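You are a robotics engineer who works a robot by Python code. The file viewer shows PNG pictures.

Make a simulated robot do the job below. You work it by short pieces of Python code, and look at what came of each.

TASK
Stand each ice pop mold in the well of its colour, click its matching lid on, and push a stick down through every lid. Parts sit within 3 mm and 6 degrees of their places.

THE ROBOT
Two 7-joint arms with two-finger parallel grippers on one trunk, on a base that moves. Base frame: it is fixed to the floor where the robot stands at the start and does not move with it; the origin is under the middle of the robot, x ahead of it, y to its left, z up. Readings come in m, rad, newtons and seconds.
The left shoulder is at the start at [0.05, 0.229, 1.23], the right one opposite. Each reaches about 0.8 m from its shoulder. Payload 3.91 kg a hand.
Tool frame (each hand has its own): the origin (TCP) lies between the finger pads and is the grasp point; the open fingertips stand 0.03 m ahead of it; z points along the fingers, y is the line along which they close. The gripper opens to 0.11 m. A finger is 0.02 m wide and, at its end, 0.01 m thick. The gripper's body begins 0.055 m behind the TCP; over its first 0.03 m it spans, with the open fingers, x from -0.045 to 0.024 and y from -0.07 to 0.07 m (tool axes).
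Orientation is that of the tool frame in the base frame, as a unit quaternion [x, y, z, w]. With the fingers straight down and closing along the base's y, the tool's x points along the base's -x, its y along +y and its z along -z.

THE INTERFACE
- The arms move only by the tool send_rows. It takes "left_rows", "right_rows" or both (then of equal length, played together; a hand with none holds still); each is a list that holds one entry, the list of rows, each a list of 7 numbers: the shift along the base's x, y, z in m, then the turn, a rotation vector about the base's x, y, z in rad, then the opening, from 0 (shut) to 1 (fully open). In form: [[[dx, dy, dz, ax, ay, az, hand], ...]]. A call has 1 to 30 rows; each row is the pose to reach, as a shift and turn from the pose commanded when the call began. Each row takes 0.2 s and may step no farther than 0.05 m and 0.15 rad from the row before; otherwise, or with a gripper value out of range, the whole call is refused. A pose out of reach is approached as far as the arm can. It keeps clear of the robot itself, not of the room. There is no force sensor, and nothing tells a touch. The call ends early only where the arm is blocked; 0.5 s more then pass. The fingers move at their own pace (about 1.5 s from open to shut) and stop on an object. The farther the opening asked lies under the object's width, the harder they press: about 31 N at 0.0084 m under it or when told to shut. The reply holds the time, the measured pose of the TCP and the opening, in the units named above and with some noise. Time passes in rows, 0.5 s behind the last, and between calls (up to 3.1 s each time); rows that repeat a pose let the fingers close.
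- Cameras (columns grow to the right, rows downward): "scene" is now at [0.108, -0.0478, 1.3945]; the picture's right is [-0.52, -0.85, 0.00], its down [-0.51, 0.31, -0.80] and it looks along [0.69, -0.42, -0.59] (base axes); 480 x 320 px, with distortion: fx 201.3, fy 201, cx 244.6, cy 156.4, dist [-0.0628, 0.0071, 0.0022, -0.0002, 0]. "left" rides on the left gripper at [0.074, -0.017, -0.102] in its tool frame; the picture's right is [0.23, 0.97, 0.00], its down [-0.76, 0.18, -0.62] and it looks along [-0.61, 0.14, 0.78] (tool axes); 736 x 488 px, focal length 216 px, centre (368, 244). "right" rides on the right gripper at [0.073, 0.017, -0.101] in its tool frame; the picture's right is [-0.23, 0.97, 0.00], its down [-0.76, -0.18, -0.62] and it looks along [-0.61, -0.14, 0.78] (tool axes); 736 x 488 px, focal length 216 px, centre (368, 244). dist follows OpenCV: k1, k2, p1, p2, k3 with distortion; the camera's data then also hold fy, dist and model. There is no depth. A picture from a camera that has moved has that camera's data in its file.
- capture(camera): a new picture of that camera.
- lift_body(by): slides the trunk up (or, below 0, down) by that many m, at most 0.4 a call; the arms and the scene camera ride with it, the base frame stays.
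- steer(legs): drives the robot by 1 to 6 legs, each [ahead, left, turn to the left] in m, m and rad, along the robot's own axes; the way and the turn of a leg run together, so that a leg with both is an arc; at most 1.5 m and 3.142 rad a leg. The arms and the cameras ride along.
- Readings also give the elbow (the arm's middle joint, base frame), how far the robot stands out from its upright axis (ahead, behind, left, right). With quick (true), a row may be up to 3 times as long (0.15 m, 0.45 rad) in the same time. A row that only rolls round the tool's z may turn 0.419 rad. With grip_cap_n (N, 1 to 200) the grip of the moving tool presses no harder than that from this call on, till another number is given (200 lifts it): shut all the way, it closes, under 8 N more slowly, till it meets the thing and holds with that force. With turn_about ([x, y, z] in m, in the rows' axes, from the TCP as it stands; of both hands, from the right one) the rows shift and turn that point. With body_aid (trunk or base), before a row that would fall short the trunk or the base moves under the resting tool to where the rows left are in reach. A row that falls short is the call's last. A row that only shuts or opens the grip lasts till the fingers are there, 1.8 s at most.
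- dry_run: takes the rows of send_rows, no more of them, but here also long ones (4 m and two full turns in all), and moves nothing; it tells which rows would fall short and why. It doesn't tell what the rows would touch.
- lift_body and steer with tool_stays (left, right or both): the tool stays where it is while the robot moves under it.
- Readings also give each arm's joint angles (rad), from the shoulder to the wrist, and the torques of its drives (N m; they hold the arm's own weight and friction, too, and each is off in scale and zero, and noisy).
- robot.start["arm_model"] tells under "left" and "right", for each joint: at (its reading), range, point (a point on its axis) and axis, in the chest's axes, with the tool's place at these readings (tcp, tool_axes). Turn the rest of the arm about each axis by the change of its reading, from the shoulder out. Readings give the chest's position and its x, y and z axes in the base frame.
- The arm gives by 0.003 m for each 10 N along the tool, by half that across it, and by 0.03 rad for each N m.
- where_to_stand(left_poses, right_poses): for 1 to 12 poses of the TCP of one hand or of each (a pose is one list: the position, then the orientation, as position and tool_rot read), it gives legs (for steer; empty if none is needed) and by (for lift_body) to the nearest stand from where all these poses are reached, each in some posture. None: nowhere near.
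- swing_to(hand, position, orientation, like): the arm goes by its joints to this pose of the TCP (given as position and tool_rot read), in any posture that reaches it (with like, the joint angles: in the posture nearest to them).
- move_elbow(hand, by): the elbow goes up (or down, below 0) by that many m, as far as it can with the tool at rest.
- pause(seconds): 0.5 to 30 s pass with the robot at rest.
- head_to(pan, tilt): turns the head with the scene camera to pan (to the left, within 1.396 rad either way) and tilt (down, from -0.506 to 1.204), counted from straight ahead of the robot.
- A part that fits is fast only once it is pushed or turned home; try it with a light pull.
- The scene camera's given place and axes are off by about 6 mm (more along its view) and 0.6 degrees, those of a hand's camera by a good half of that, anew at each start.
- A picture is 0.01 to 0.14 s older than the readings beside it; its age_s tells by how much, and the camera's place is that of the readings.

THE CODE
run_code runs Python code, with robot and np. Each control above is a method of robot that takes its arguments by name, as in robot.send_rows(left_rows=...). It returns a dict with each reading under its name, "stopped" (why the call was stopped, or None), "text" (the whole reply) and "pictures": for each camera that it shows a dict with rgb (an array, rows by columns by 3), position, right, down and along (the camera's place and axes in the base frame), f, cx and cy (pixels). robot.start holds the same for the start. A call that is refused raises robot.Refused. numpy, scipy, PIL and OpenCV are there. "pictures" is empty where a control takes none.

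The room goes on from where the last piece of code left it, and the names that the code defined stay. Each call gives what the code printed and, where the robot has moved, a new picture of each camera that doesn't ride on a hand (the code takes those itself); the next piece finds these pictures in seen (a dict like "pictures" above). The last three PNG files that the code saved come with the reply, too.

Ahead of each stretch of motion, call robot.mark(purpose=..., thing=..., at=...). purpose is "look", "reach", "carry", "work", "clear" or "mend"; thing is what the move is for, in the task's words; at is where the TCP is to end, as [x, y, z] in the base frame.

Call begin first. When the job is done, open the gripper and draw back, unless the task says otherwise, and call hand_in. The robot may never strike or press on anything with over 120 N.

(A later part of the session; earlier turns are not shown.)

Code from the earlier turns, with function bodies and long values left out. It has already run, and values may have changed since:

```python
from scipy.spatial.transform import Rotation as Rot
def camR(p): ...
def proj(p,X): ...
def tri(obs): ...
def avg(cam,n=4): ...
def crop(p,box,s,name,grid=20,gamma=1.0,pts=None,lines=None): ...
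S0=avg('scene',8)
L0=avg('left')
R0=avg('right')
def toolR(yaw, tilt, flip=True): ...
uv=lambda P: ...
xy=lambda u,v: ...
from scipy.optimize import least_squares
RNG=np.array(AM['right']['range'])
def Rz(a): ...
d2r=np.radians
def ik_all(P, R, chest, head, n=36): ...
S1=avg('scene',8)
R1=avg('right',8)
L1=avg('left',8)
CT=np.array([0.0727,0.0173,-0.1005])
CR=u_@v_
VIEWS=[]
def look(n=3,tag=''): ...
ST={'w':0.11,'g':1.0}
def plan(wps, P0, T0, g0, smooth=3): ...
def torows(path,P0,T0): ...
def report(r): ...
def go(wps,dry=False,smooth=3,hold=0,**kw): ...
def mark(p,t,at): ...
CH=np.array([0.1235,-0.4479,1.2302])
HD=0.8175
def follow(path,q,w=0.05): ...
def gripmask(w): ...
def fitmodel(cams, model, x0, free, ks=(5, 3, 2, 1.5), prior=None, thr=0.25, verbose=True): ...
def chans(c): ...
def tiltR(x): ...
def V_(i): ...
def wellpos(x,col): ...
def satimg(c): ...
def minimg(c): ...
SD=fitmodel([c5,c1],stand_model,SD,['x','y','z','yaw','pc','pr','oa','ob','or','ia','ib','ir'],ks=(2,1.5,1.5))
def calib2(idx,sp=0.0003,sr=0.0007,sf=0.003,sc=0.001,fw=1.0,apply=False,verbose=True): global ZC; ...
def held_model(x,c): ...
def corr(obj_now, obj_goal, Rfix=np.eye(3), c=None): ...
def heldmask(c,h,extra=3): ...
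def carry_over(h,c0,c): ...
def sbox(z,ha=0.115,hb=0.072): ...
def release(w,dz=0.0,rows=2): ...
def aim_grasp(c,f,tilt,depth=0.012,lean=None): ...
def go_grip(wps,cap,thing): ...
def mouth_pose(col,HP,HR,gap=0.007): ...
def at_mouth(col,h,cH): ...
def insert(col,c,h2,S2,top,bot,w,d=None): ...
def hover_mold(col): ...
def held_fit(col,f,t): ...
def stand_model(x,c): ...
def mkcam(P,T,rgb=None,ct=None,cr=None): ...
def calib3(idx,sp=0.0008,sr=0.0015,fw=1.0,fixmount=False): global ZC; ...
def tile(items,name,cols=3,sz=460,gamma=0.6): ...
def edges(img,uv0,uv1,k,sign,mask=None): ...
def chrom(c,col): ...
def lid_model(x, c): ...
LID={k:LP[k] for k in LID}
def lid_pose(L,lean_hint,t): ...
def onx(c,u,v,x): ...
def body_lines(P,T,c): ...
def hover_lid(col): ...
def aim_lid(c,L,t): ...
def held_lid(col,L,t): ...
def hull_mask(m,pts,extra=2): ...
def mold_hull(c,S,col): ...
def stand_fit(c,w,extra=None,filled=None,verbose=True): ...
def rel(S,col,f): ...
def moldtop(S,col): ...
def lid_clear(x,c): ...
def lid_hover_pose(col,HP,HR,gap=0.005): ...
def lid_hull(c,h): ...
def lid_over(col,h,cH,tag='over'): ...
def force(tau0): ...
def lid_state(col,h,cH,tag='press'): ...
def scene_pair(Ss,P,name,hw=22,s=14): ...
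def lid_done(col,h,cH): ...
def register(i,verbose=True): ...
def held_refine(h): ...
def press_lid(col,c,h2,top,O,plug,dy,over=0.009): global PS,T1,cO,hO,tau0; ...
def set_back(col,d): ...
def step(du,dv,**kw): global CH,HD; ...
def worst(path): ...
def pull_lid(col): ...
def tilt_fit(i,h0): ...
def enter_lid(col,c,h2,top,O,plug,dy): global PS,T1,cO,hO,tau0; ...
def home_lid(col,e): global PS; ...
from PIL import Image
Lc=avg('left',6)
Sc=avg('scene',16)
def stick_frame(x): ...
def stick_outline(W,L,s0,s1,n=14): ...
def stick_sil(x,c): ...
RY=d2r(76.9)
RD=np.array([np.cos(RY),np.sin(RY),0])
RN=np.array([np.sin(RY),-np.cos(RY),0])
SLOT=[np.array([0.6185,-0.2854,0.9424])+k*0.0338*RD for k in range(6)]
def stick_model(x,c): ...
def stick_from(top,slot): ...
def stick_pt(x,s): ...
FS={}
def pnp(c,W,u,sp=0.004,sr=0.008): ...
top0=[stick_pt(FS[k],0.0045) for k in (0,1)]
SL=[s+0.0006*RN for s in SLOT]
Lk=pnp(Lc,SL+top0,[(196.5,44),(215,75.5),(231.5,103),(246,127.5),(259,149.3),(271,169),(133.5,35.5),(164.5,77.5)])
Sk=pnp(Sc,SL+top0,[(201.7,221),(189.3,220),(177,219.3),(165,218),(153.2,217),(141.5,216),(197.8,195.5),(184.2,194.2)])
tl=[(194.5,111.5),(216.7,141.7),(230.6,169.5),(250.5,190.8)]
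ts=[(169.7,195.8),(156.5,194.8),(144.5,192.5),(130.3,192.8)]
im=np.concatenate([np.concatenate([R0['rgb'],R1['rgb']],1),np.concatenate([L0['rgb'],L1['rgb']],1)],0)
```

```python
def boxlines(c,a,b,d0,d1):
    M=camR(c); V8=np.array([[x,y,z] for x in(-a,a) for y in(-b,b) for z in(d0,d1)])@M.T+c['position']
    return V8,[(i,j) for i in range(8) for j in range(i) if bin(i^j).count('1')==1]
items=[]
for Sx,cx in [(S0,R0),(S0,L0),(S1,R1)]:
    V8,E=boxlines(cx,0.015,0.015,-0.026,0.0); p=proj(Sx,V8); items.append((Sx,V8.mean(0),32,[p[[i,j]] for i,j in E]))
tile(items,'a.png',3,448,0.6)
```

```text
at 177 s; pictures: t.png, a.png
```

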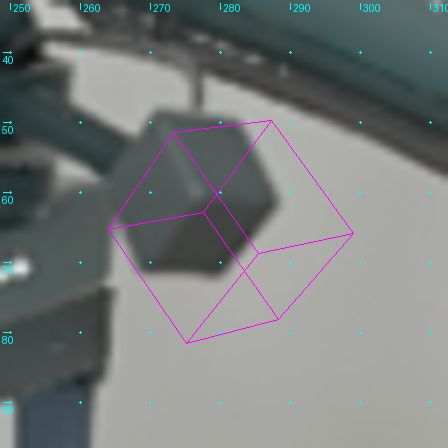

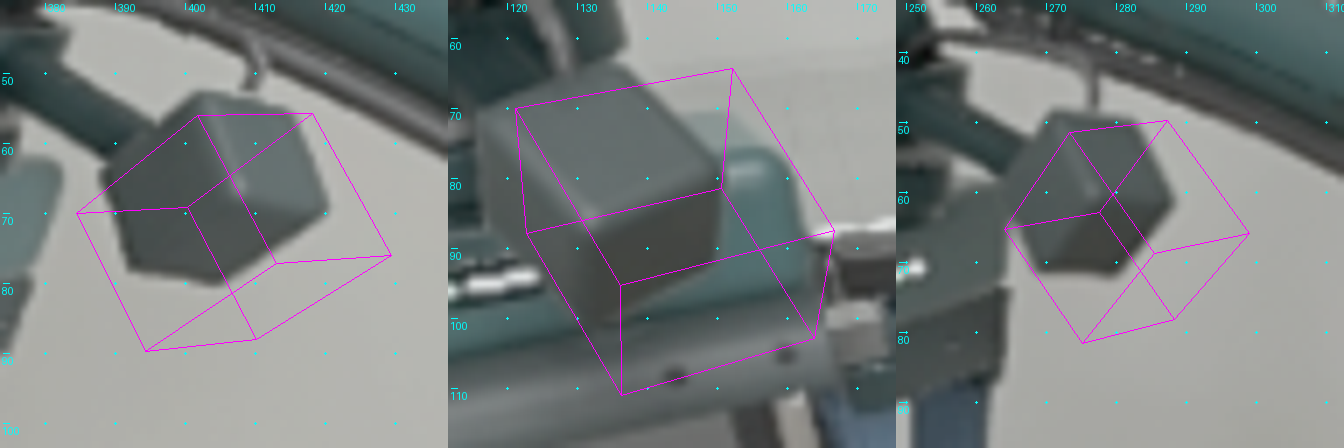

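```python
TS=d2r(17); X0=0.002; DEP=0.0128
def grid_box(x0,x1,y0,y1,z0,z1,n=5): return np.array([[x,y,z] for x in np.linspace(x0,x1,n) for y in np.linspace(y0,y1,n) for z in np.linspace(z0,z1,n)])
cb=grid_box(-0.013,0.013,-0.013,0.013,-0.028,0.002,3)@CR.T+CT
cyl=np.array([[r*np.cos(a),r*np.sin(a),z] for z,r in[(-0.12,0.04),(-0.15,0.04),(-0.19,0.055),(-0.23,0.05)] for a in np.linspace(0,2*np.pi,12,endpoint=False)])
HANDPTS=np.r_[grid_box(-0.045,0.028,-0.056,0.056,-0.115,-0.055),grid_box(-0.01,0.01,-0.028,0.028,-0.055,0.03),cb,cyl]
def clear_mw(P,T,stick=False):
    Q=HANDPTS
    if stick: Q=np.r_[Q,np.array([X0,0,0.03])+np.outer(np.linspace(0,0.105,6),[-np.sin(TS),0,np.cos(TS)])]
    W=P+Q@T.T; U=np.c_[W[:,:2]@Rz(d2r(-10))[:2,:2],W[:,2]]
    def box(lo,hi): return np.linalg.norm(np.maximum(np.maximum(np.array(lo)-U,U-np.array(hi)),0),axis=1).min()
    return [box((0.755,-0.15,0.9),(1.15,0.4,1.205)),box((0.711,-0.018,0.965),(0.76,0.0,1.15)),box((0.732,-0.12,1.04),(0.76,-0.07,1.092))]
def clr(path,stick=False): return (np.array([clear_mw(P,T,stick) for P,T,g in path]).min(0)*1000).round(0)
def stick_pose(f,t=TS,yaw=RY):
    O,R=stick_frame(dict(f,yaw=yaw)); T=tiltR(f)@toolR(yaw-np.pi/2,t)
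    return O-DEP*R[:,2]-T@np.array([X0,0.0003,0.03]),T
Ps,Ts_=stick_pose(dict(FS[0],rx=0,ry=0)); print(Ps,uv(Ps))
P0=ST['cP']
wps=[(P0+[0,0,0.042],None),(np.r_[xy(0.86,-0.30),1.09],toolR(d2r(-2),TS),0.03),(np.r_[xy(0.72,-0.235),1.095],Ts_,0.022),(Ps+[0,0,0.032],Ts_,0.022,0.7),(Ps+[0,0,0.024],Ts_,0.022,0.4)]
path=go(wps,dry=True); print(clr(path)); q=follow(path,np.array(ST['q']))
for k in range(6):
    Pk,Tk=stick_pose(dict(FS[k],rx=0,ry=0)); q=follow([(Pk,Tk,0)],q); print('   clear',clr([(Pk,Tk,0)]))
print(RNG)
```

```text
[ 0.6115 -0.2837  1.0525] [ 0.6514 -0.1732]
13 rows: every row is in reach
[ 37. 110.  61.]
[ 0.904 -0.498  1.051] [-0.18  1.91 -0.23  1.41 -1.3   0.98  0.5 ] 0.0000 [ 0.6  -0.65  1.32] v -0.53
[ 0.893 -0.493  1.07 ] [-0.1   1.96 -0.29  1.47 -1.28  0.99  0.55] 0.0000 [ 0.59 -0.65  1.34] v -0.54
[ 0.865 -0.479  1.084] [-0.01  2.04 -0.37  1.61 -1.28  0.98  0.69] 0.0001 [ 0.58 -0.65  1.36] v -0.54
[ 0.827 -0.46   1.087] [ 0.03  2.13 -0.41  1.79 -1.31  0.94  0.9 ] 0.0000 [ 0.56 -0.64  1.39] v -0.54
[ 0.79 -0.44  1.09] [ 0.03  2.2  -0.4   1.94 -1.34  0.92  1.11] 0.0000 [ 0.55 -0.64  1.41] v -0.53
[ 0.754 -0.416  1.092] [ 0.    2.27 -0.34  2.07 -1.36  0.91  1.32] 0.0000 [ 0.55 -0.62  1.42] v -0.52
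[ 0.719 -0.392  1.093] [-0.05  2.34 -0.25  2.17 -1.36  0.91  1.52] 0.0000 [ 0.55 -0.61  1.44] v -0.50
[ 0.685 -0.367  1.094] [-0.11  2.41 -0.14  2.25 -1.34  0.9   1.71] 0.0000 [ 0.54 -0.58  1.45] v -0.48
[ 0.659 -0.343  1.093] [-0.18  2.48 -0.02  2.3  -1.32  0.89  1.85] 0.0000 [ 0.54 -0.56  1.46] v -0.45
[ 0.64 -0.32  1.09] [-0.26  2.55  0.08  2.31 -1.29  0.87  1.95] 0.0000 [ 0.54 -0.53  1.47] v -0.42
[ 0.623 -0.298  1.085] [-0.34  2.57  0.2   2.31 -1.3   0.9   2.05] 0.0000 [ 0.55 -0.51  1.47] v -0.40
[ 0.613 -0.286  1.08 ] [-0.4   2.57  0.27  2.31 -1.32  0.92  2.12] 0.0000 [ 0.56 -0.5   1.46] v -0.39
[ 0.611 -0.284  1.077] [-0.42  2.57  0.29  2.31 -1.33  0.93  2.14] 0.0000 [ 0.57 -0.49  1.46] v -0.39
[ 0.611 -0.284  1.053] [-0.5   2.57  0.28  2.32 -1.43  0.89  2.22] 0.0000 [ 0.58 -0.48  1.45] v -0.37
   clear [ 52. 110.  67.]
[ 0.619 -0.251  1.053] [-0.61  2.57  0.41  2.21 -1.4   0.96  2.21] 0.0000 [ 0.59 -0.46  1.43] v -0.35
   clear [34. 79. 60.]
[ 0.62  -0.216  1.052] [-0.74  2.57  0.56  2.1  -1.4   1.06  2.22] 0.0000 [ 0.61 -0.44  1.41] v -0.33
   clear [39. 58. 65.]
[ 0.628 -0.183  1.052] [-0.87  2.57  0.71  1.97 -1.42  1.16  2.19] 0.0001 [ 0.62 -0.42  1.39] v -0.31
   clear [37. 47. 65.]
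[ 0.643 -0.151  1.052] [-1.01  2.57  0.85  1.83 -1.45  1.26  2.14] 0.0001 [ 0.63 -0.41  1.36] v -0.29
   clear [28. 32. 57.]
[ 0.645 -0.117  1.052] [-1.15  2.57  1.03  1.73 -1.52  1.36  2.12] 0.0052 [ 0.64 -0.39  1.33] v -0.28
   clear [32. 21. 72.]
[[-1.1519  2.9671]
 [-0.4014  2.5656]
 [-2.5656  2.5656]
 [ 0.0349  2.5133]
 [-2.8623  2.8623]
 [-2.0071  2.0071]
 [-3.002   3.002 ]]
at 177 s; pictures: scene
```

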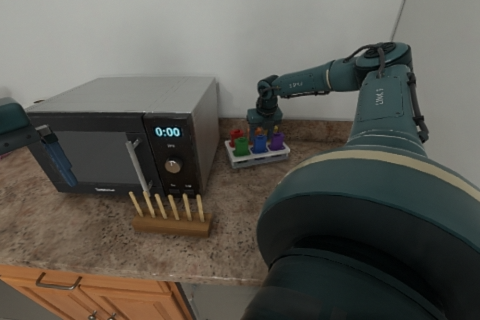

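```python
def best(P,T,ch,hd=None):
    sol=[s for s in ik_all(P,T,ch,HD if hd is None else hd,180) if s[1][1]>1.3 and s[1][0]<1.2 and s[1][4]<0 and s[1][5]>0]
    if not sol: return None
    m,q,el=max(sol,key=lambda s:s[0]); return round(m,3),q.round(2).tolist(),np.r_[uv(el),el[2]].round(2).tolist()
def ins_pose(col,depth,t=TS,L=0.114):
    w=wellpos(SD,col); T=toolR(SD['yaw'],t); return np.r_[w[:2],1.0215-depth+L-DEP]-T@np.array([X0,0.0003,0.03]),T
P6,T6=stick_pose(dict(FS[5],rx=0,ry=0))
for name,d in [('now',[0,0,0]),('up5',[0,0,.05]),('up10',[0,0,.10]),('down5',[0,0,-.05]),('left4',np.r_[xy(0,.04),0]),('left8',np.r_[xy(0,.08),0])]:
    ch=CH+np.array(d); print(name)
    for nm,(P,T) in [('s1',(Ps,Ts_)),('s6',(P6,T6)),('s6 up',(P6+[0,0,0.04],T6)),('yellow hi',ins_pose('yellow',-0.02)),('red hi',ins_pose('red',-0.02)),('red lo',ins_pose('red',0.1)),('green lo',ins_pose('green',0.1)),('purple hi',ins_pose('purple',-0.02))]:
        print('   ',nm,best(P,T,ch))
```

```text
now
    s1 (np.float64(0.196), [-0.6, 2.37, 0.44, 2.32, -1.53, 1.11, 2.25], [0.69, -0.4, 1.41])
    s6 None
    s6 up None
    yellow hi (np.float64(0.584), [-0.57, 1.98, 0.3, 0.74, -1.13, 1.33, 0.04], [0.72, -0.48, 1.33])
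    red hi (np.float64(0.448), [-0.7, 2.1, 0.49, 0.98, -1.2, 1.3, 0.4], [0.72, -0.44, 1.34])
    red lo (np.float64(0.341), [-0.81, 2.21, 0.08, 1.08, -0.84, 0.87, 0.36], [0.73, -0.41, 1.34])
    green lo (np.float64(0.677), [-0.48, 1.88, 0.18, 1.48, -1.46, 1.07, 0.72], [0.72, -0.51, 1.31])
    purple hi (np.float64(0.657), [0.21, 1.91, -0.28, 1.22, -1.32, 1.34, 0.26], [0.68, -0.56, 1.33])
up5
    s1 (np.float64(0.209), [-0.8, 2.34, 0.48, 2.3, -1.72, 1.09, 2.37], [0.71, -0.38, 1.42])
    s6 None
    s6 up None
    yellow hi (np.float64(0.588), [-0.56, 1.97, 0.11, 0.83, -1.01, 1.17, 0.05], [0.72, -0.49, 1.37])
    red hi (np.float64(0.44), [-0.71, 2.13, 0.3, 1.05, -1.08, 1.12, 0.41], [0.72, -0.44, 1.39])
    red lo (np.float64(0.207), [-0.95, 2.25, 0.01, 1.07, -0.68, 0.73, 0.3], [0.73, -0.39, 1.38])
    green lo (np.float64(0.753), [1.12, 1.45, -1.2, 1.47, -1.81, 1.25, 0.72], [0.72, -0.52, 1.26])
    purple hi (np.float64(0.733), [0.33, 1.83, -0.44, 1.28, -1.39, 1.27, 0.3], [0.69, -0.57, 1.35])
up10
    s1 (np.float64(0.176), [-0.98, 2.38, 0.47, 2.26, -1.88, 1.03, 2.48], [0.72, -0.35, 1.44])
    s6 None
    s6 up None
    yellow hi (np.float64(0.571), [1.14, 1.38, -0.87, 0.87, -1.85, 1.44, 0.12], [0.73, -0.51, 1.31])
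    red hi (np.float64(0.379), [-0.77, 2.19, 0.12, 1.08, -0.91, 0.93, 0.38], [0.72, -0.42, 1.44])
    red lo (np.float64(0.042), [-1.11, 2.29, 0.0, 1.02, -0.52, 0.62, 0.22], [0.74, -0.37, 1.4])
    green lo (np.float64(0.898), [1.12, 1.42, -1.35, 1.43, -1.81, 1.11, 0.75], [0.72, -0.52, 1.3])
    purple hi (np.float64(0.805), [0.49, 1.76, -0.64, 1.31, -1.46, 1.19, 0.32], [0.69, -0.58, 1.38])
down5
    s1 (np.float64(0.216), [-0.45, 2.35, 0.48, 2.3, -1.37, 1.21, 2.13], [0.68, -0.42, 1.37])
    s6 None
    s6 up (np.float64(0.015), [-1.14, 2.55, 1.28, 1.65, -1.48, 1.64, 2.04], [0.7, -0.28, 1.29])
    yellow hi (np.float64(0.518), [-0.63, 2.05, 0.43, 0.58, -1.15, 1.46, -0.03], [0.72, -0.46, 1.29])
    red hi (np.float64(0.425), [-0.73, 2.13, 0.66, 0.86, -1.27, 1.45, 0.36], [0.72, -0.44, 1.3])
    red lo (np.float64(0.423), [-0.73, 2.14, 0.24, 1.06, -1.03, 1.05, 0.41], [0.72, -0.44, 1.29])
    green lo (np.float64(0.725), [-0.42, 1.84, 0.32, 1.46, -1.5, 1.26, 0.69], [0.71, -0.52, 1.25])
    purple hi (np.float64(0.574), [0.1, 1.99, -0.15, 1.13, -1.23, 1.42, 0.21], [0.68, -0.55, 1.3])
left4
    s1 (np.float64(0.08), [-0.39, 2.48, 0.17, 2.43, -1.52, 0.9, 2.23], [0.66, -0.37, 1.45])
    s6 (np.float64(0.058), [-1.09, 2.5, 0.98, 1.86, -1.53, 1.36, 2.17], [0.71, -0.26, 1.34])
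    s6 up (np.float64(0.089), [-1.06, 2.47, 1.07, 1.85, -1.49, 1.47, 2.12], [0.71, -0.27, 1.34])
    yellow hi (np.float64(0.645), [-0.45, 1.92, 0.25, 0.73, -1.18, 1.36, -0.03], [0.71, -0.47, 1.32])
    red hi (np.float64(0.567), [-0.58, 2.0, 0.46, 1.04, -1.29, 1.34, 0.38], [0.72, -0.44, 1.33])
    red lo (np.float64(0.606), [1.19, 1.35, -1.05, 1.14, -1.84, 1.4, 0.45], [0.73, -0.46, 1.21])
    green lo (np.float64(0.828), [-0.08, 1.74, -0.08, 1.52, -1.58, 1.17, 0.66], [0.71, -0.51, 1.28])
    purple hi (np.float64(0.647), [0.41, 1.92, -0.48, 1.2, -1.31, 1.35, 0.17], [0.67, -0.54, 1.32])
left8
    s1 None
    s6 (np.float64(0.15), [-1.0, 2.41, 0.89, 2.01, -1.55, 1.33, 2.2], [0.72, -0.25, 1.35])
    s6 up (np.float64(0.187), [-0.97, 2.38, 0.99, 2.0, -1.49, 1.44, 2.15], [0.72, -0.27, 1.35])
    yellow hi (np.float64(0.647), [-0.33, 1.91, 0.08, 0.68, -1.12, 1.36, -0.13], [0.71, -0.44, 1.32])
    red hi (np.float64(0.644), [-0.41, 1.92, 0.34, 1.08, -1.34, 1.36, 0.34], [0.71, -0.43, 1.32])
    red lo (np.float64(0.648), [1.17, 1.45, -1.09, 1.18, -1.76, 1.36, 0.4], [0.72, -0.44, 1.22])
    green lo (np.float64(0.824), [0.53, 1.74, -0.68, 1.54, -1.58, 1.18, 0.59], [0.69, -0.5, 1.27])
    purple hi (np.float64(0.633), [0.58, 1.92, -0.63, 1.16, -1.32, 1.37, 0.08], [0.66, -0.52, 1.32])
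at 177 s; pictures: none, as the robot has not moved
```

```python
path=plan(wps,ST['cP'],ST['cT'],ST['g'],3); rr=torows(path,ST['cP'],ST['cT']); n=len(rr)
dl=Rz(HD)@np.array([-0.03,0.16,0]); gl=min(1.0,ST['r']['left_grip_width']/0.11); print(gl)
s_=np.clip(np.arange(1,n+1)/8,0,1); s_=s_*s_*(3-2*s_)
lr=[[*map(float,dl*a),0,0,0,1.0] for a in s_]
txt=robot.dry_run(left_rows=[lr],right_rows=[rr])['text']; print(txt)
if 'every row is in reach' in txt:
    mark('reach','stick',Ps); r=robot.send_rows(left_rows=[lr],right_rows=[rr]); ST['cP'],ST['cT'],ST['g']=path[-1]; report(r); print(r['left_position'],r['left_elbow'])
    c=look(4,'stick 1 hover'); c=register(len(VIEWS)-1)
    crop(c,(290,130,450,290),8,'a.png',20,0.8,lines=[proj(c,stick_sil(FS[k],c)[0]) for k in (0,1)])
```

```text
0.999090909090909
every row is in reach
t 179.7 stopped None P [ 0.6108 -0.2854  1.0739] w 0.0223 q [-0.54  2.33  0.48  2.32 -1.47  1.18  2.19] elbow [ 0.6099 -0.5272  1.4084] v -0.413 chest [0.1589, -0.3507, 1.2281] tau [9.41, 3.65, 2.69, -1.76, -0.05, 0.08, -0.17]
  err to cmd mm [-0.7 -1.7 -2.6] deg [-0.17 -0.06  0.22]
   ["left joints allow a turn about the tool's z of: [1.222, -5.411]", "right joints allow a turn about the tool's z of: [0.873, -5.061]"]
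[0.3385, 0.0085, 1.2207] [0.0658, 0.1256, 1.3575]
register 1164 [ 0.1  -0.74  0.48 -0.13 -0.01 -1.6 ] mad 0.06
at 180 s; pictures: scene, a.png
```

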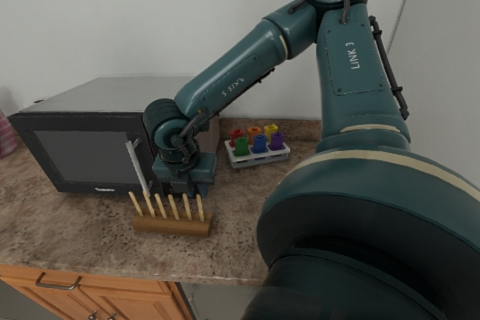

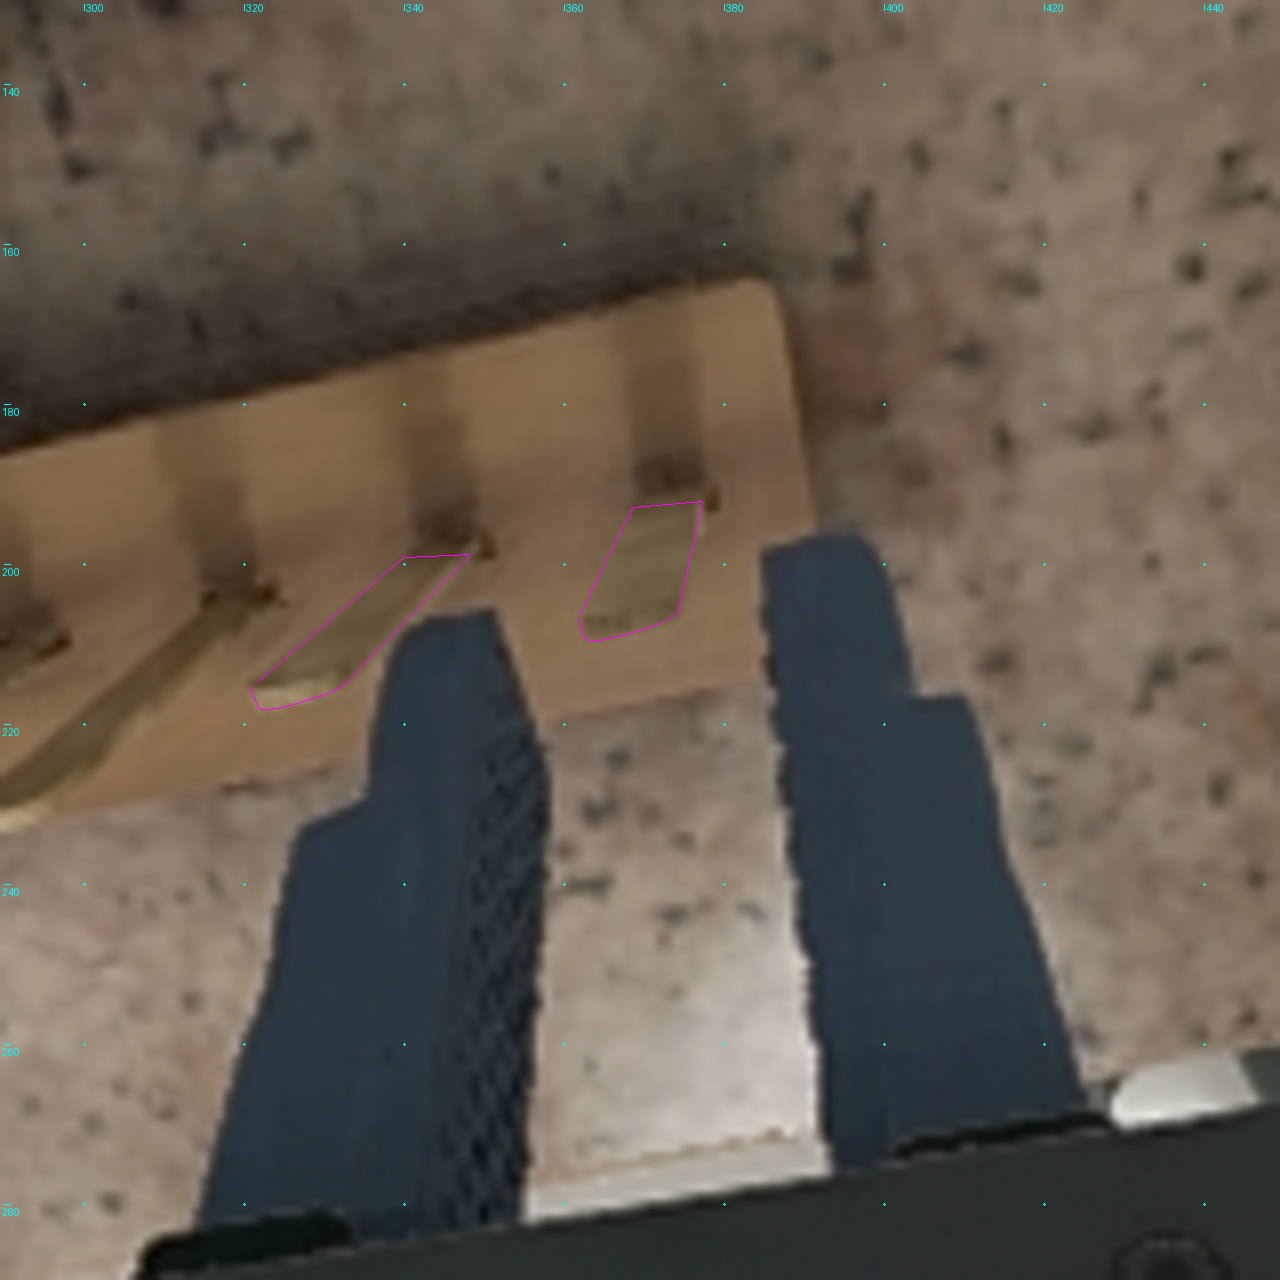

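```python
iH1=len(VIEWS)-1
def stick_model2(x,c):
    chans(c)
    if 'hue' not in c: c['hue']=c['lg'][...,1]-c['lg'][...,0]
    m=stick_model(x,c); return m+([(m[0][0],m[0][1],c['hue'],-1,None)] if c.get('usehue') else [])
c['mask']=gripmask(ST['w']); c['usehue']=True
for k in range(6):
    f=dict(FS[k],W=0.0095,th=0.002,yaw=RY,z=1.0372)
    if k>=2: f=dict(stick_from([f['x'],f['y'],1.0372],SL[k]),W=0.0095)
    cs=[c,V_(9)]+([V_(19),V_(23)] if k<3 else [])+([Lk] if k>=2 else [])
    f=fitmodel(cs,stick_model2,f,['x','y','rx','ry'],ks=(2.5,2,1.5)); FS[k]=f
    d=stick_pt(f,f['z']-0.9424)-SL[k]; print(k,'at rack top (along,normal)',round(d@RD*1000,2),round(d@RN*1000,2))
crop(c,(120,140,420,320),5,'a.png',20,0.8,lines=[proj(c,stick_sil(FS[k],c)[0]) for k in range(6)])
Image.fromarray(np.clip(128+c['hue'][140:320,120:420]*400+60,0,255).astype(np.uint8)).resize((1200,720),Image.BICUBIC).save('b.png')
```

```text
{'x': 0.6218, 'y': -0.2864, 'rx': 0.54, 'ry': 1.52, 'rms': 0.2849, 'n': 126.0}
0 at rack top (along,normal) 0.11 0.2
{'x': 0.6294, 'y': -0.2533, 'rx': 0.5, 'ry': 1.47, 'rms': 0.2589, 'n': 98.0}
1 at rack top (along,normal) 0.22 0.2
{'x': 0.6307, 'y': -0.2187, 'rx': -0.08, 'ry': -1.34, 'rms': 0.2786, 'n': 139.0}
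2 at rack top (along,normal) 0.47 -1.68
{'x': 0.6381, 'y': -0.1856, 'rx': -0.3, 'ry': -1.49, 'rms': 0.5058, 'n': 119.0}
3 at rack top (along,normal) 0.37 -1.59
{'x': 0.6522, 'y': -0.1541, 'rx': 0.18, 'ry': 1.67, 'rms': 0.5348, 'n': 100.0}
4 at rack top (along,normal) -0.02 -0.28
{'x': 0.6551, 'y': -0.1193, 'rx': -0.27, 'ry': -3.32, 'rms': 0.5032, 'n': 83.0}
5 at rack top (along,normal) 1.88 2.83
at 180 s; pictures: a.png, b.png
```

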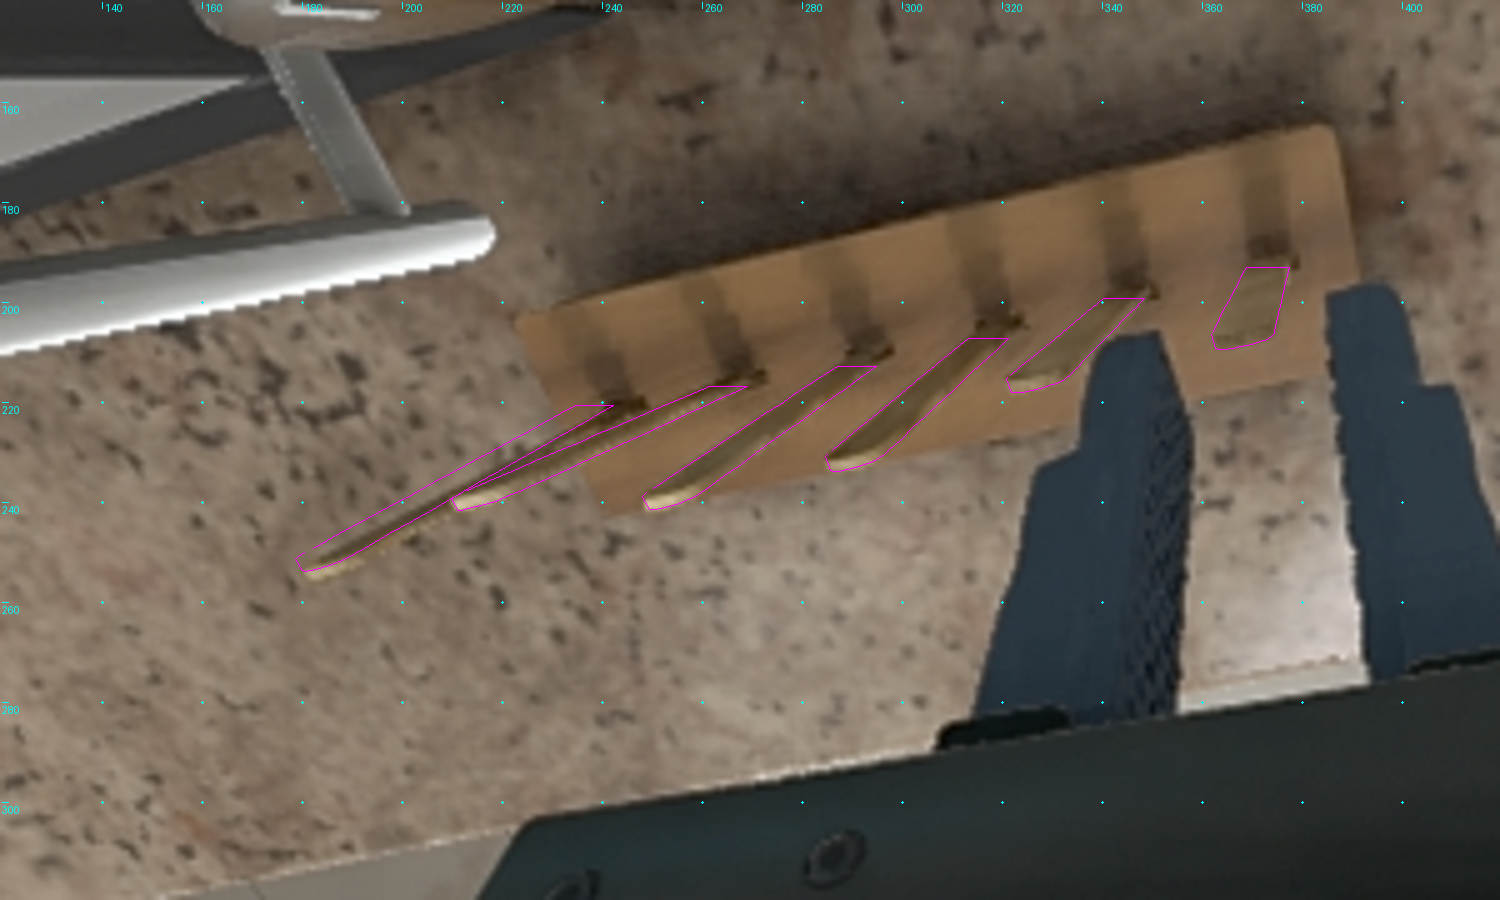

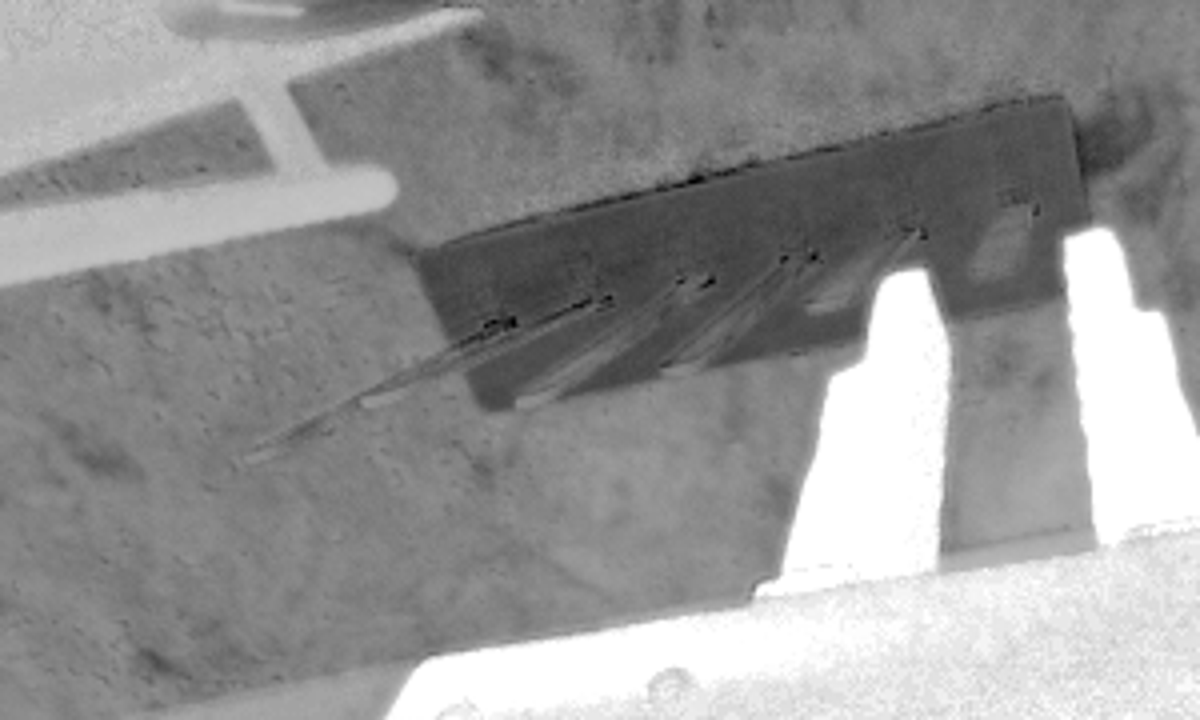

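```python
def aim_stick(c,f):
    P,T=stick_pose(f); return ST['cP']+(P-c['P']),T@c['T'].T@ST['cT'],P,T
Pc,Tc,Pt,Tt=aim_stick(c,FS[0]); print(Pc,Pt,ST['cP'])
w_=[(Pc+[0,0,0.012],Tc,0.021,0.35),(Pc,Tc,0.019,0.25)]
go(w_,dry=True)
go_grip(w_,200,'stick')
cH=look(4,'stick 1 held'); cH=register(len(VIEWS)-1); print('true-target',((cH['P']-Pt)*1000).round(2))
crop(cH,(325,165,415,265),12,'a.png',10,0.7,lines=[proj(cH,stick_sil(FS[k],cH)[0]) for k in (0,1)]); crop(cH,(325,165,415,265),12,'b.png',10,0.7)
```

```text
[ 0.6125 -0.2813  1.0549] [ 0.6119 -0.2838  1.0528] [ 0.6115 -0.2837  1.0765]
4 rows: every row is in reach
t 181.3 stopped None P [ 0.6128 -0.2818  1.0536] w 0.0091 q [-0.61  2.33  0.47  2.3  -1.52  1.12  2.21] elbow [ 0.6138 -0.5196  1.3991] v -0.405 chest [0.1588, -0.3506, 1.2282] tau [9.52, 4.1, 2.81, -1.33, -0.08, 0.05, -0.11]
  err to cmd mm [ 0.3 -0.5 -1.3] deg [-0.2  -0.07  0.25]
   ["right joints allow a turn about the tool's z of: [0.698, -5.061]"]
register 1008 [-0.42 -1.15 -0.74  0.28 -1.06  0.38] mad 0.07
true-target [0.48 0.88 0.11]
at 181 s; pictures: scene, a.png, b.png
```

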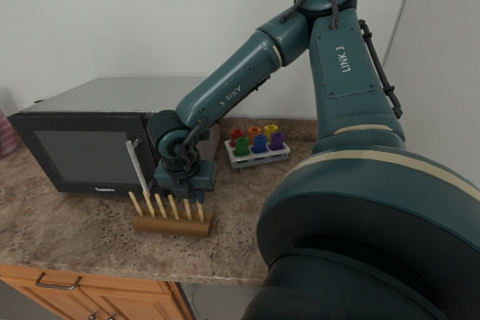

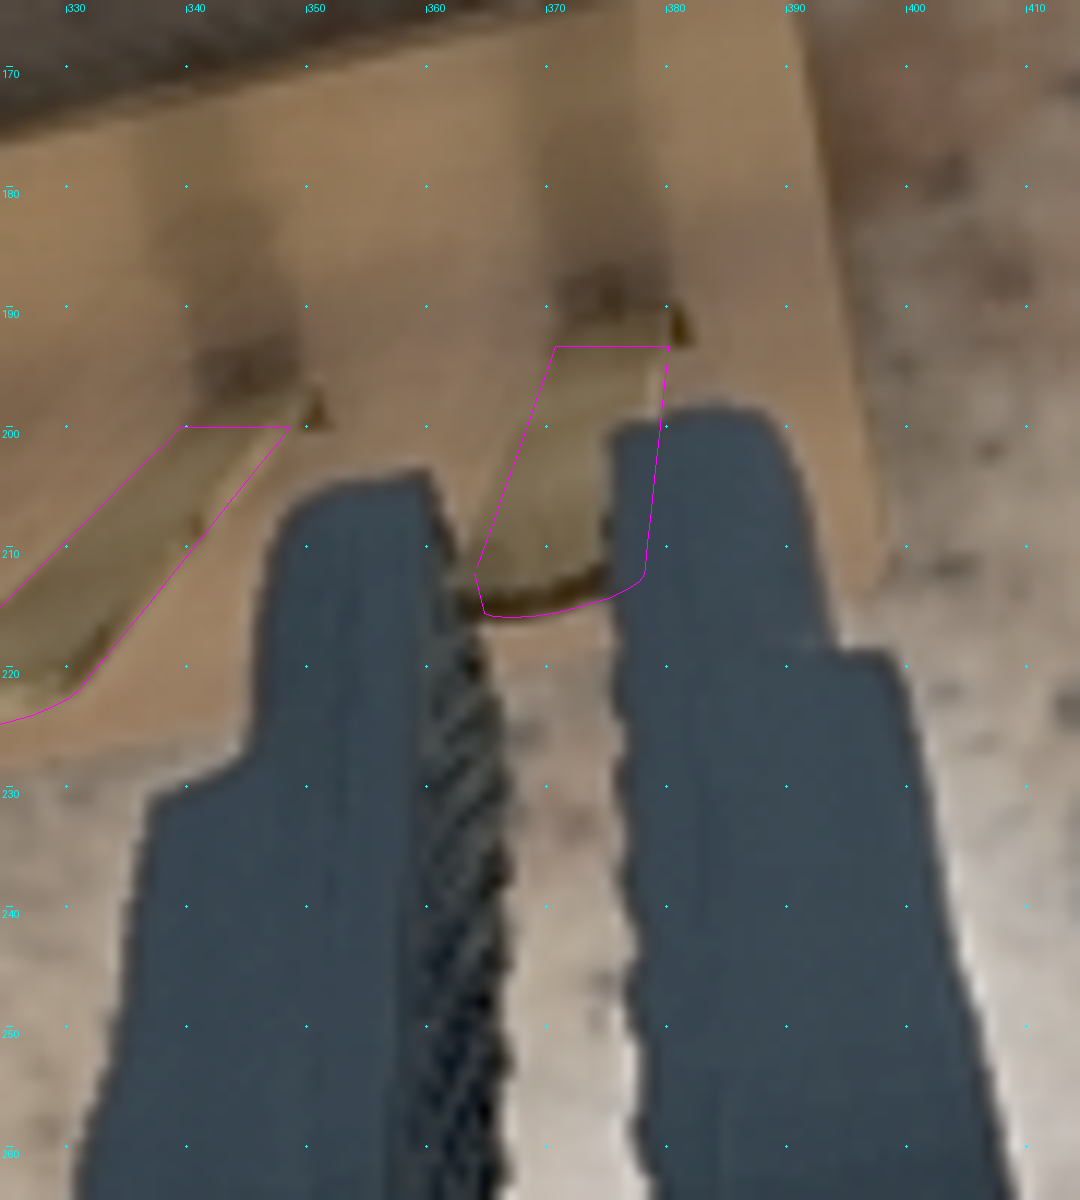

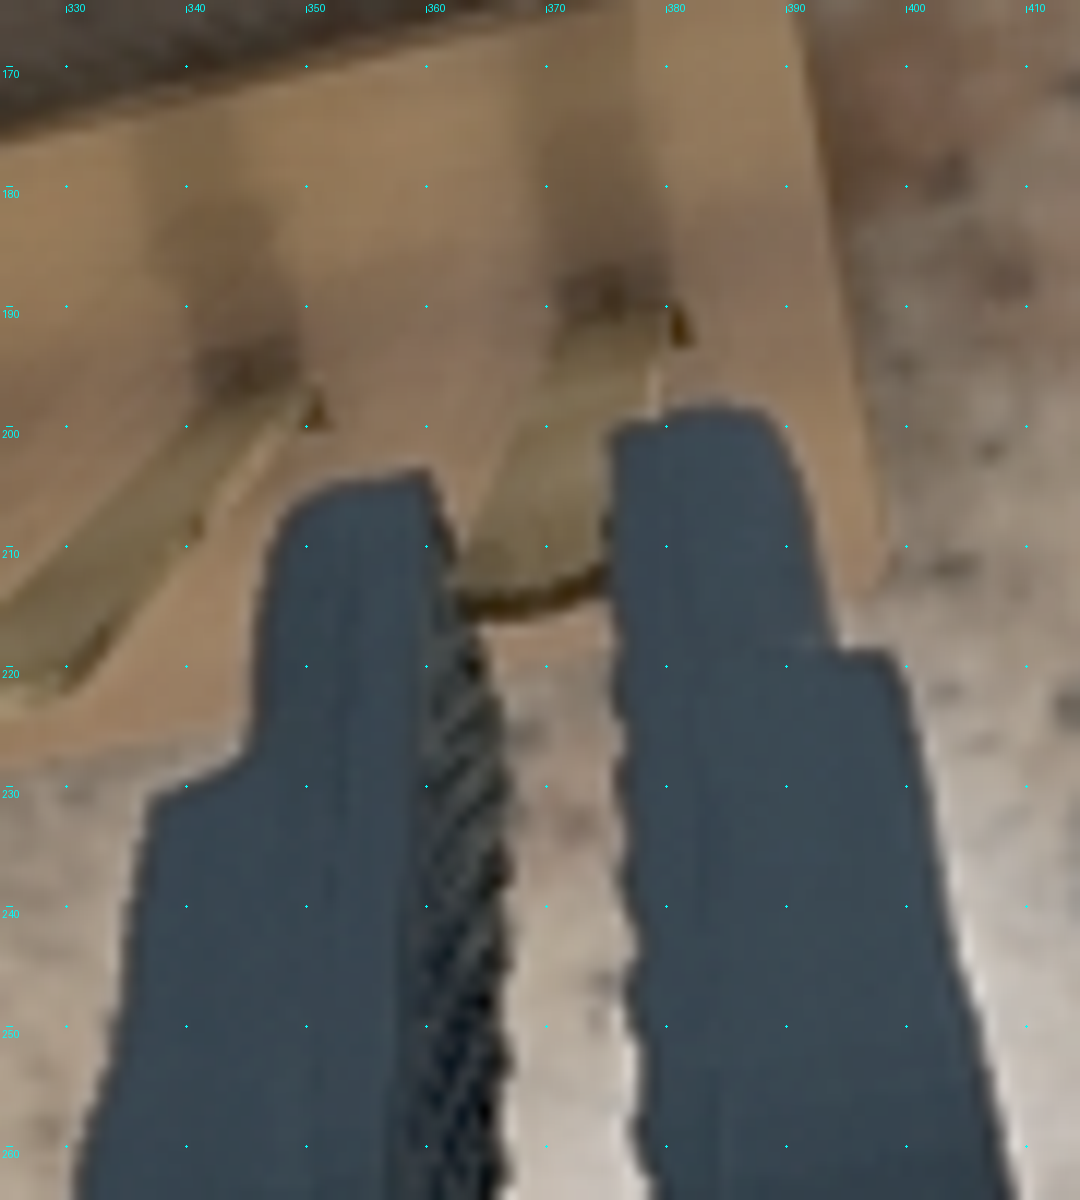

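```python
ax=stick_frame(FS[0])[1][:,2]; P0=ST['cP'].copy()
w_=[(P0+0.032*ax,None,None,0.35),(P0+0.032*ax+[0,0,0.028],None,None,0.6)]
go(w_,dry=True); mark('carry','stick',ins_pose('yellow',0.0)[0]); go(w_,smooth=2)
c=look(4,'stick 1 lifted'); c=register(len(VIEWS)-1); Sc2=avg('scene',16)
def ride(f,c0,c1):
    O,R=stick_frame(f); D=c1['T']@c0['T'].T; O=c1['P']+D@(O-c0['P']); R=D@R; a=R[:,2]; w=np.cross([0,0,1.],a); w*=np.arcsin(np.linalg.norm(w))/max(np.linalg.norm(w),1e-9)
    R0=Rot.from_rotvec(w).as_matrix().T@R; return dict({k:v for k,v in f.items() if k!='D'},x=O[0],y=O[1],z=O[2],rx=w[0],ry=w[1],yaw=np.arctan2(R0[1,0],R0[0,0]))
f=dict(ride(FS[0],cH,c),s1=None)
crop(c,(335,165,405,235),16,'a.png',10,0.7,lines=[proj(c,stick_sil(f,c)[0])]); crop(c,(335,165,405,235),16,'b.png',10,0.7)
Sk2=dict(Sk,rgb=Sc2['rgb']); Sk2.pop('Y',None); crop(Sk2,(170,160,225,240),14,'c.png',10,0.8,lines=[proj(Sk2,stick_sil(f,Sk2)[0])])
```

```text
6 rows: every row is in reach
t 182.8 stopped None P [ 0.6125 -0.2817  1.1138] w 0.0091 q [-0.44  2.3   0.51  2.27 -1.33  1.25  2.08] elbow [ 0.5946 -0.5461  1.4169] v -0.435 chest [0.1588, -0.3506, 1.2282] tau [7.79, 4.89, 2.69, -2.28, -0.22, -0.04, -0.11]
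  err to cmd mm [-0.8 -0.1 -1.1] deg [-0.09  0.01  0.21]
   ["right joints allow a turn about the tool's z of: [1.047, -5.061]"]
register 1337 [ 0.58 -1.57 -0.58 -0.13 -2.34  0.56] mad 0.06
at 183 s; pictures: scene, a.png, b.png, c.png
```

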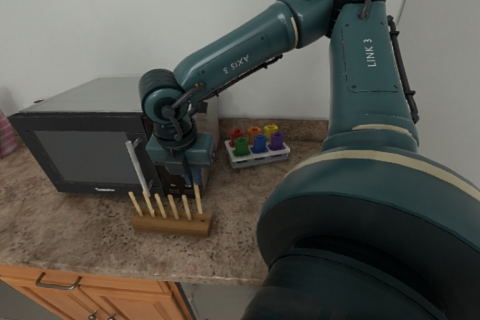

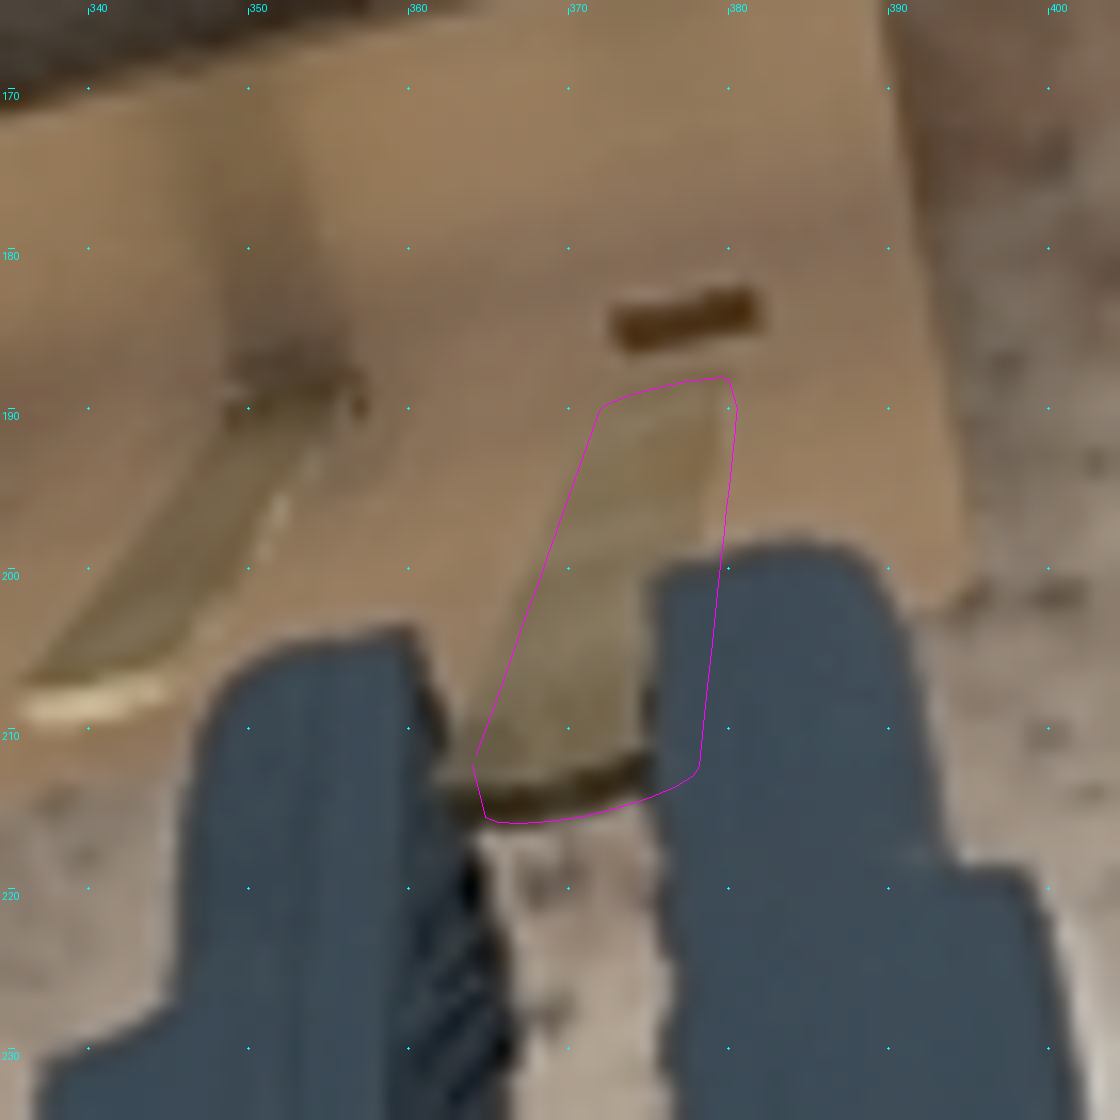

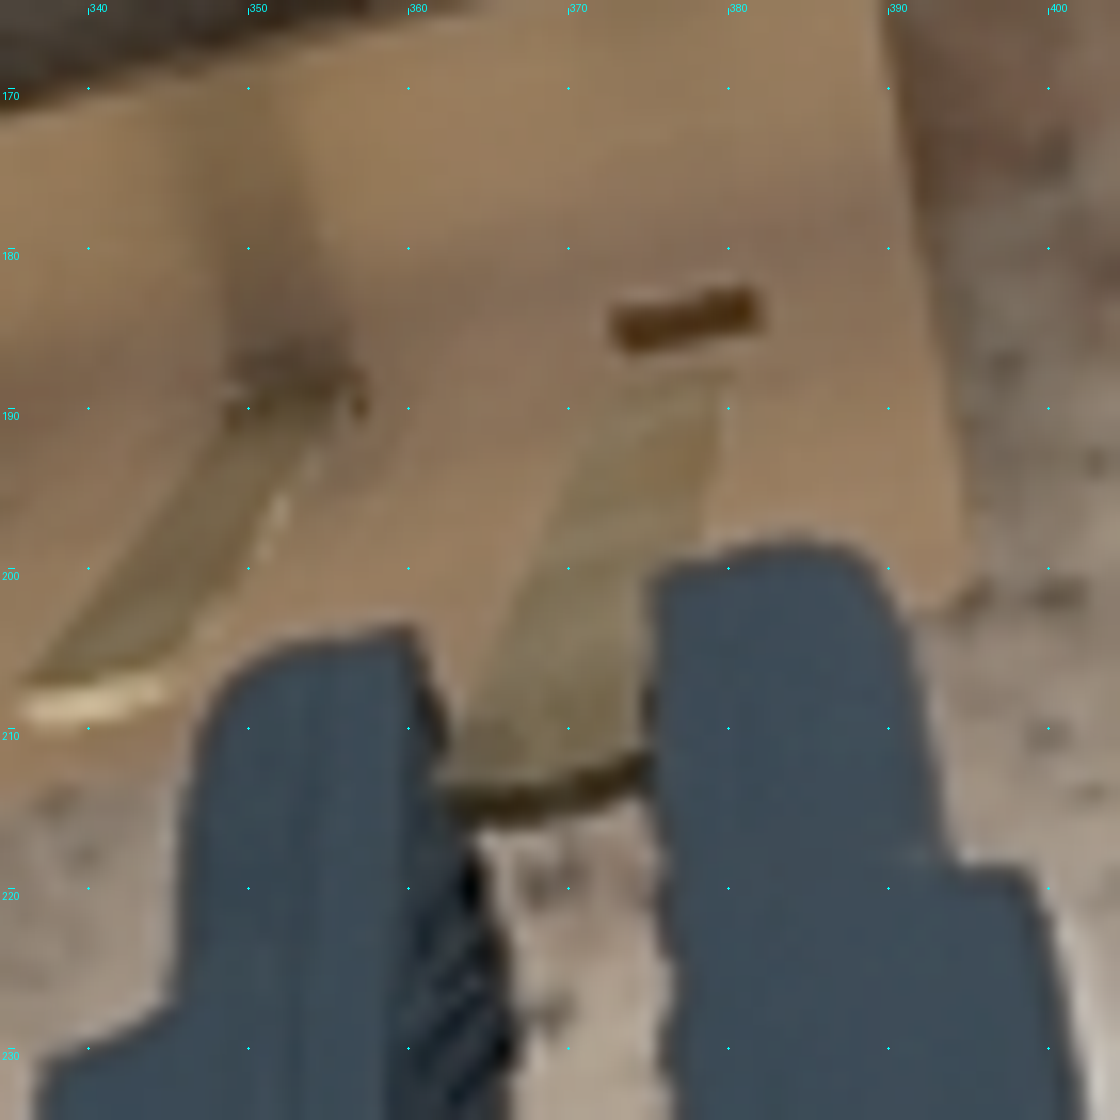

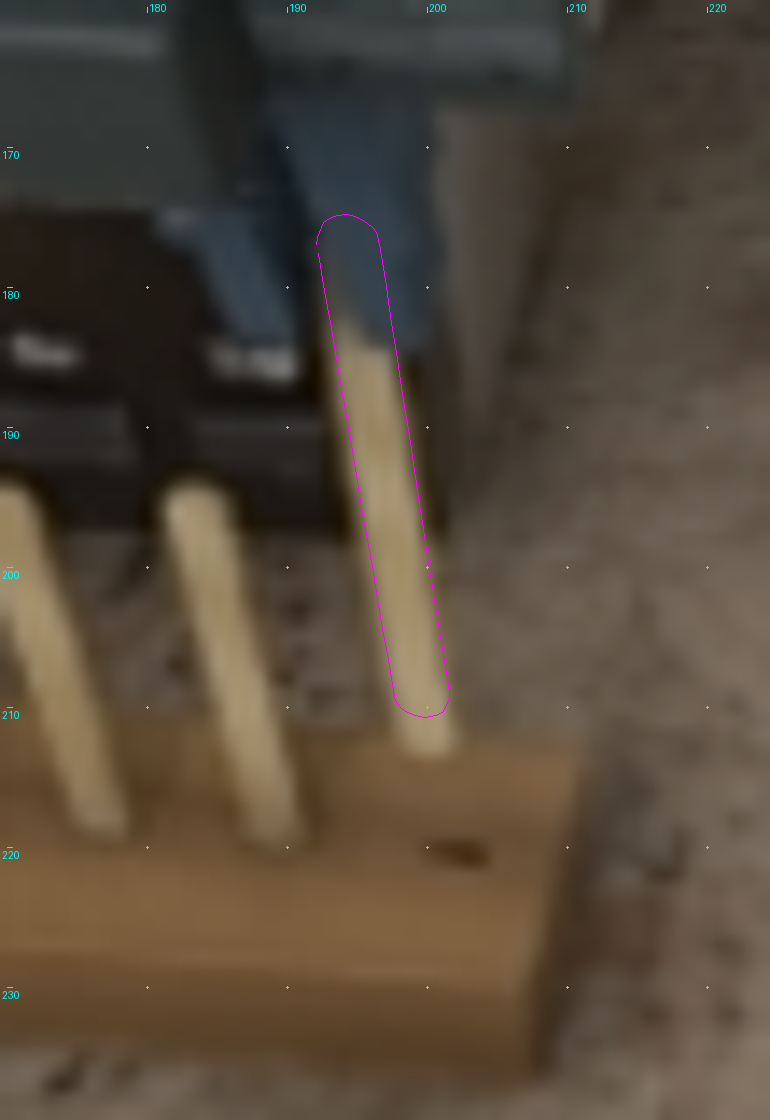

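```python
Sk2['sg']=-1
f1=fitmodel([Sk2],stick_model,dict(f,L=0.125,s0=0.025),['L'],ks=(1.5,1.5))
# same bias check on stick 2's top
g=fitmodel([Sk2],stick_model,dict(FS[1]),['z'],ks=(1.5,1.5))
Sk0=dict(Sk,sg=-1); g=fitmodel([Sk0],stick_model,dict(FS[0]),['z'],ks=(1.5,1.5))
c['mask']=gripmask(ST['w']); c['usehue']=True
f2=fitmodel([c],stick_model2,dict(f,L=0.125),['x','y','rx','ry'],ks=(2,1.5,1.5))
O,R=stick_frame(f2); print('top in hand',(c['T'].T@(O-c['P'])*1000).round(2),'axis',(c['T'].T@R[:,2]).round(4),np.degrees(np.arctan2(*(c['T'].T@R[:,2])[[0,2]]*[1,-1])))
crop(c,(335,165,405,235),16,'a.png',10,0.7,lines=[proj(c,stick_sil(f2,c)[0])],pts=np.concatenate([D[2][D[4]] for D in f2['D']]))
print(LID)
```

```text
{'L': 0.1238, 'rms': 0.2676, 'n': 39.0}
{'z': 1.0344, 'rms': 0.5536, 'n': 38.0}
{'z': 1.038, 'rms': 0.3324, 'n': 39.0}
{'x': 0.6385, 'y': -0.291, 'rx': 2.27, 'ry': 8.17, 'rms': 0.0968, 'n': 6.0}
top in hand [21.3   1.88 22.18] axis [ 0.4053  0.0019 -0.9142] 23.908071313964406
{'la': np.float64(0.02604988587622548), 'lb': np.float64(0.01606358638991582), 'lr': np.float64(0.009556305939738753), 'th': np.float64(0.00763899024905843), 'bh': np.float64(0.008017698839976233), 'ba': np.float64(0.012134363838889559), 'bb': np.float64(0.0070974864549436445), 'br': np.float64(0.003649779777926558), 'ma': np.float64(0.007663643758017652), 'mb': np.float64(0.0035091516950327135)}
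at 183 s; pictures: a.png
```

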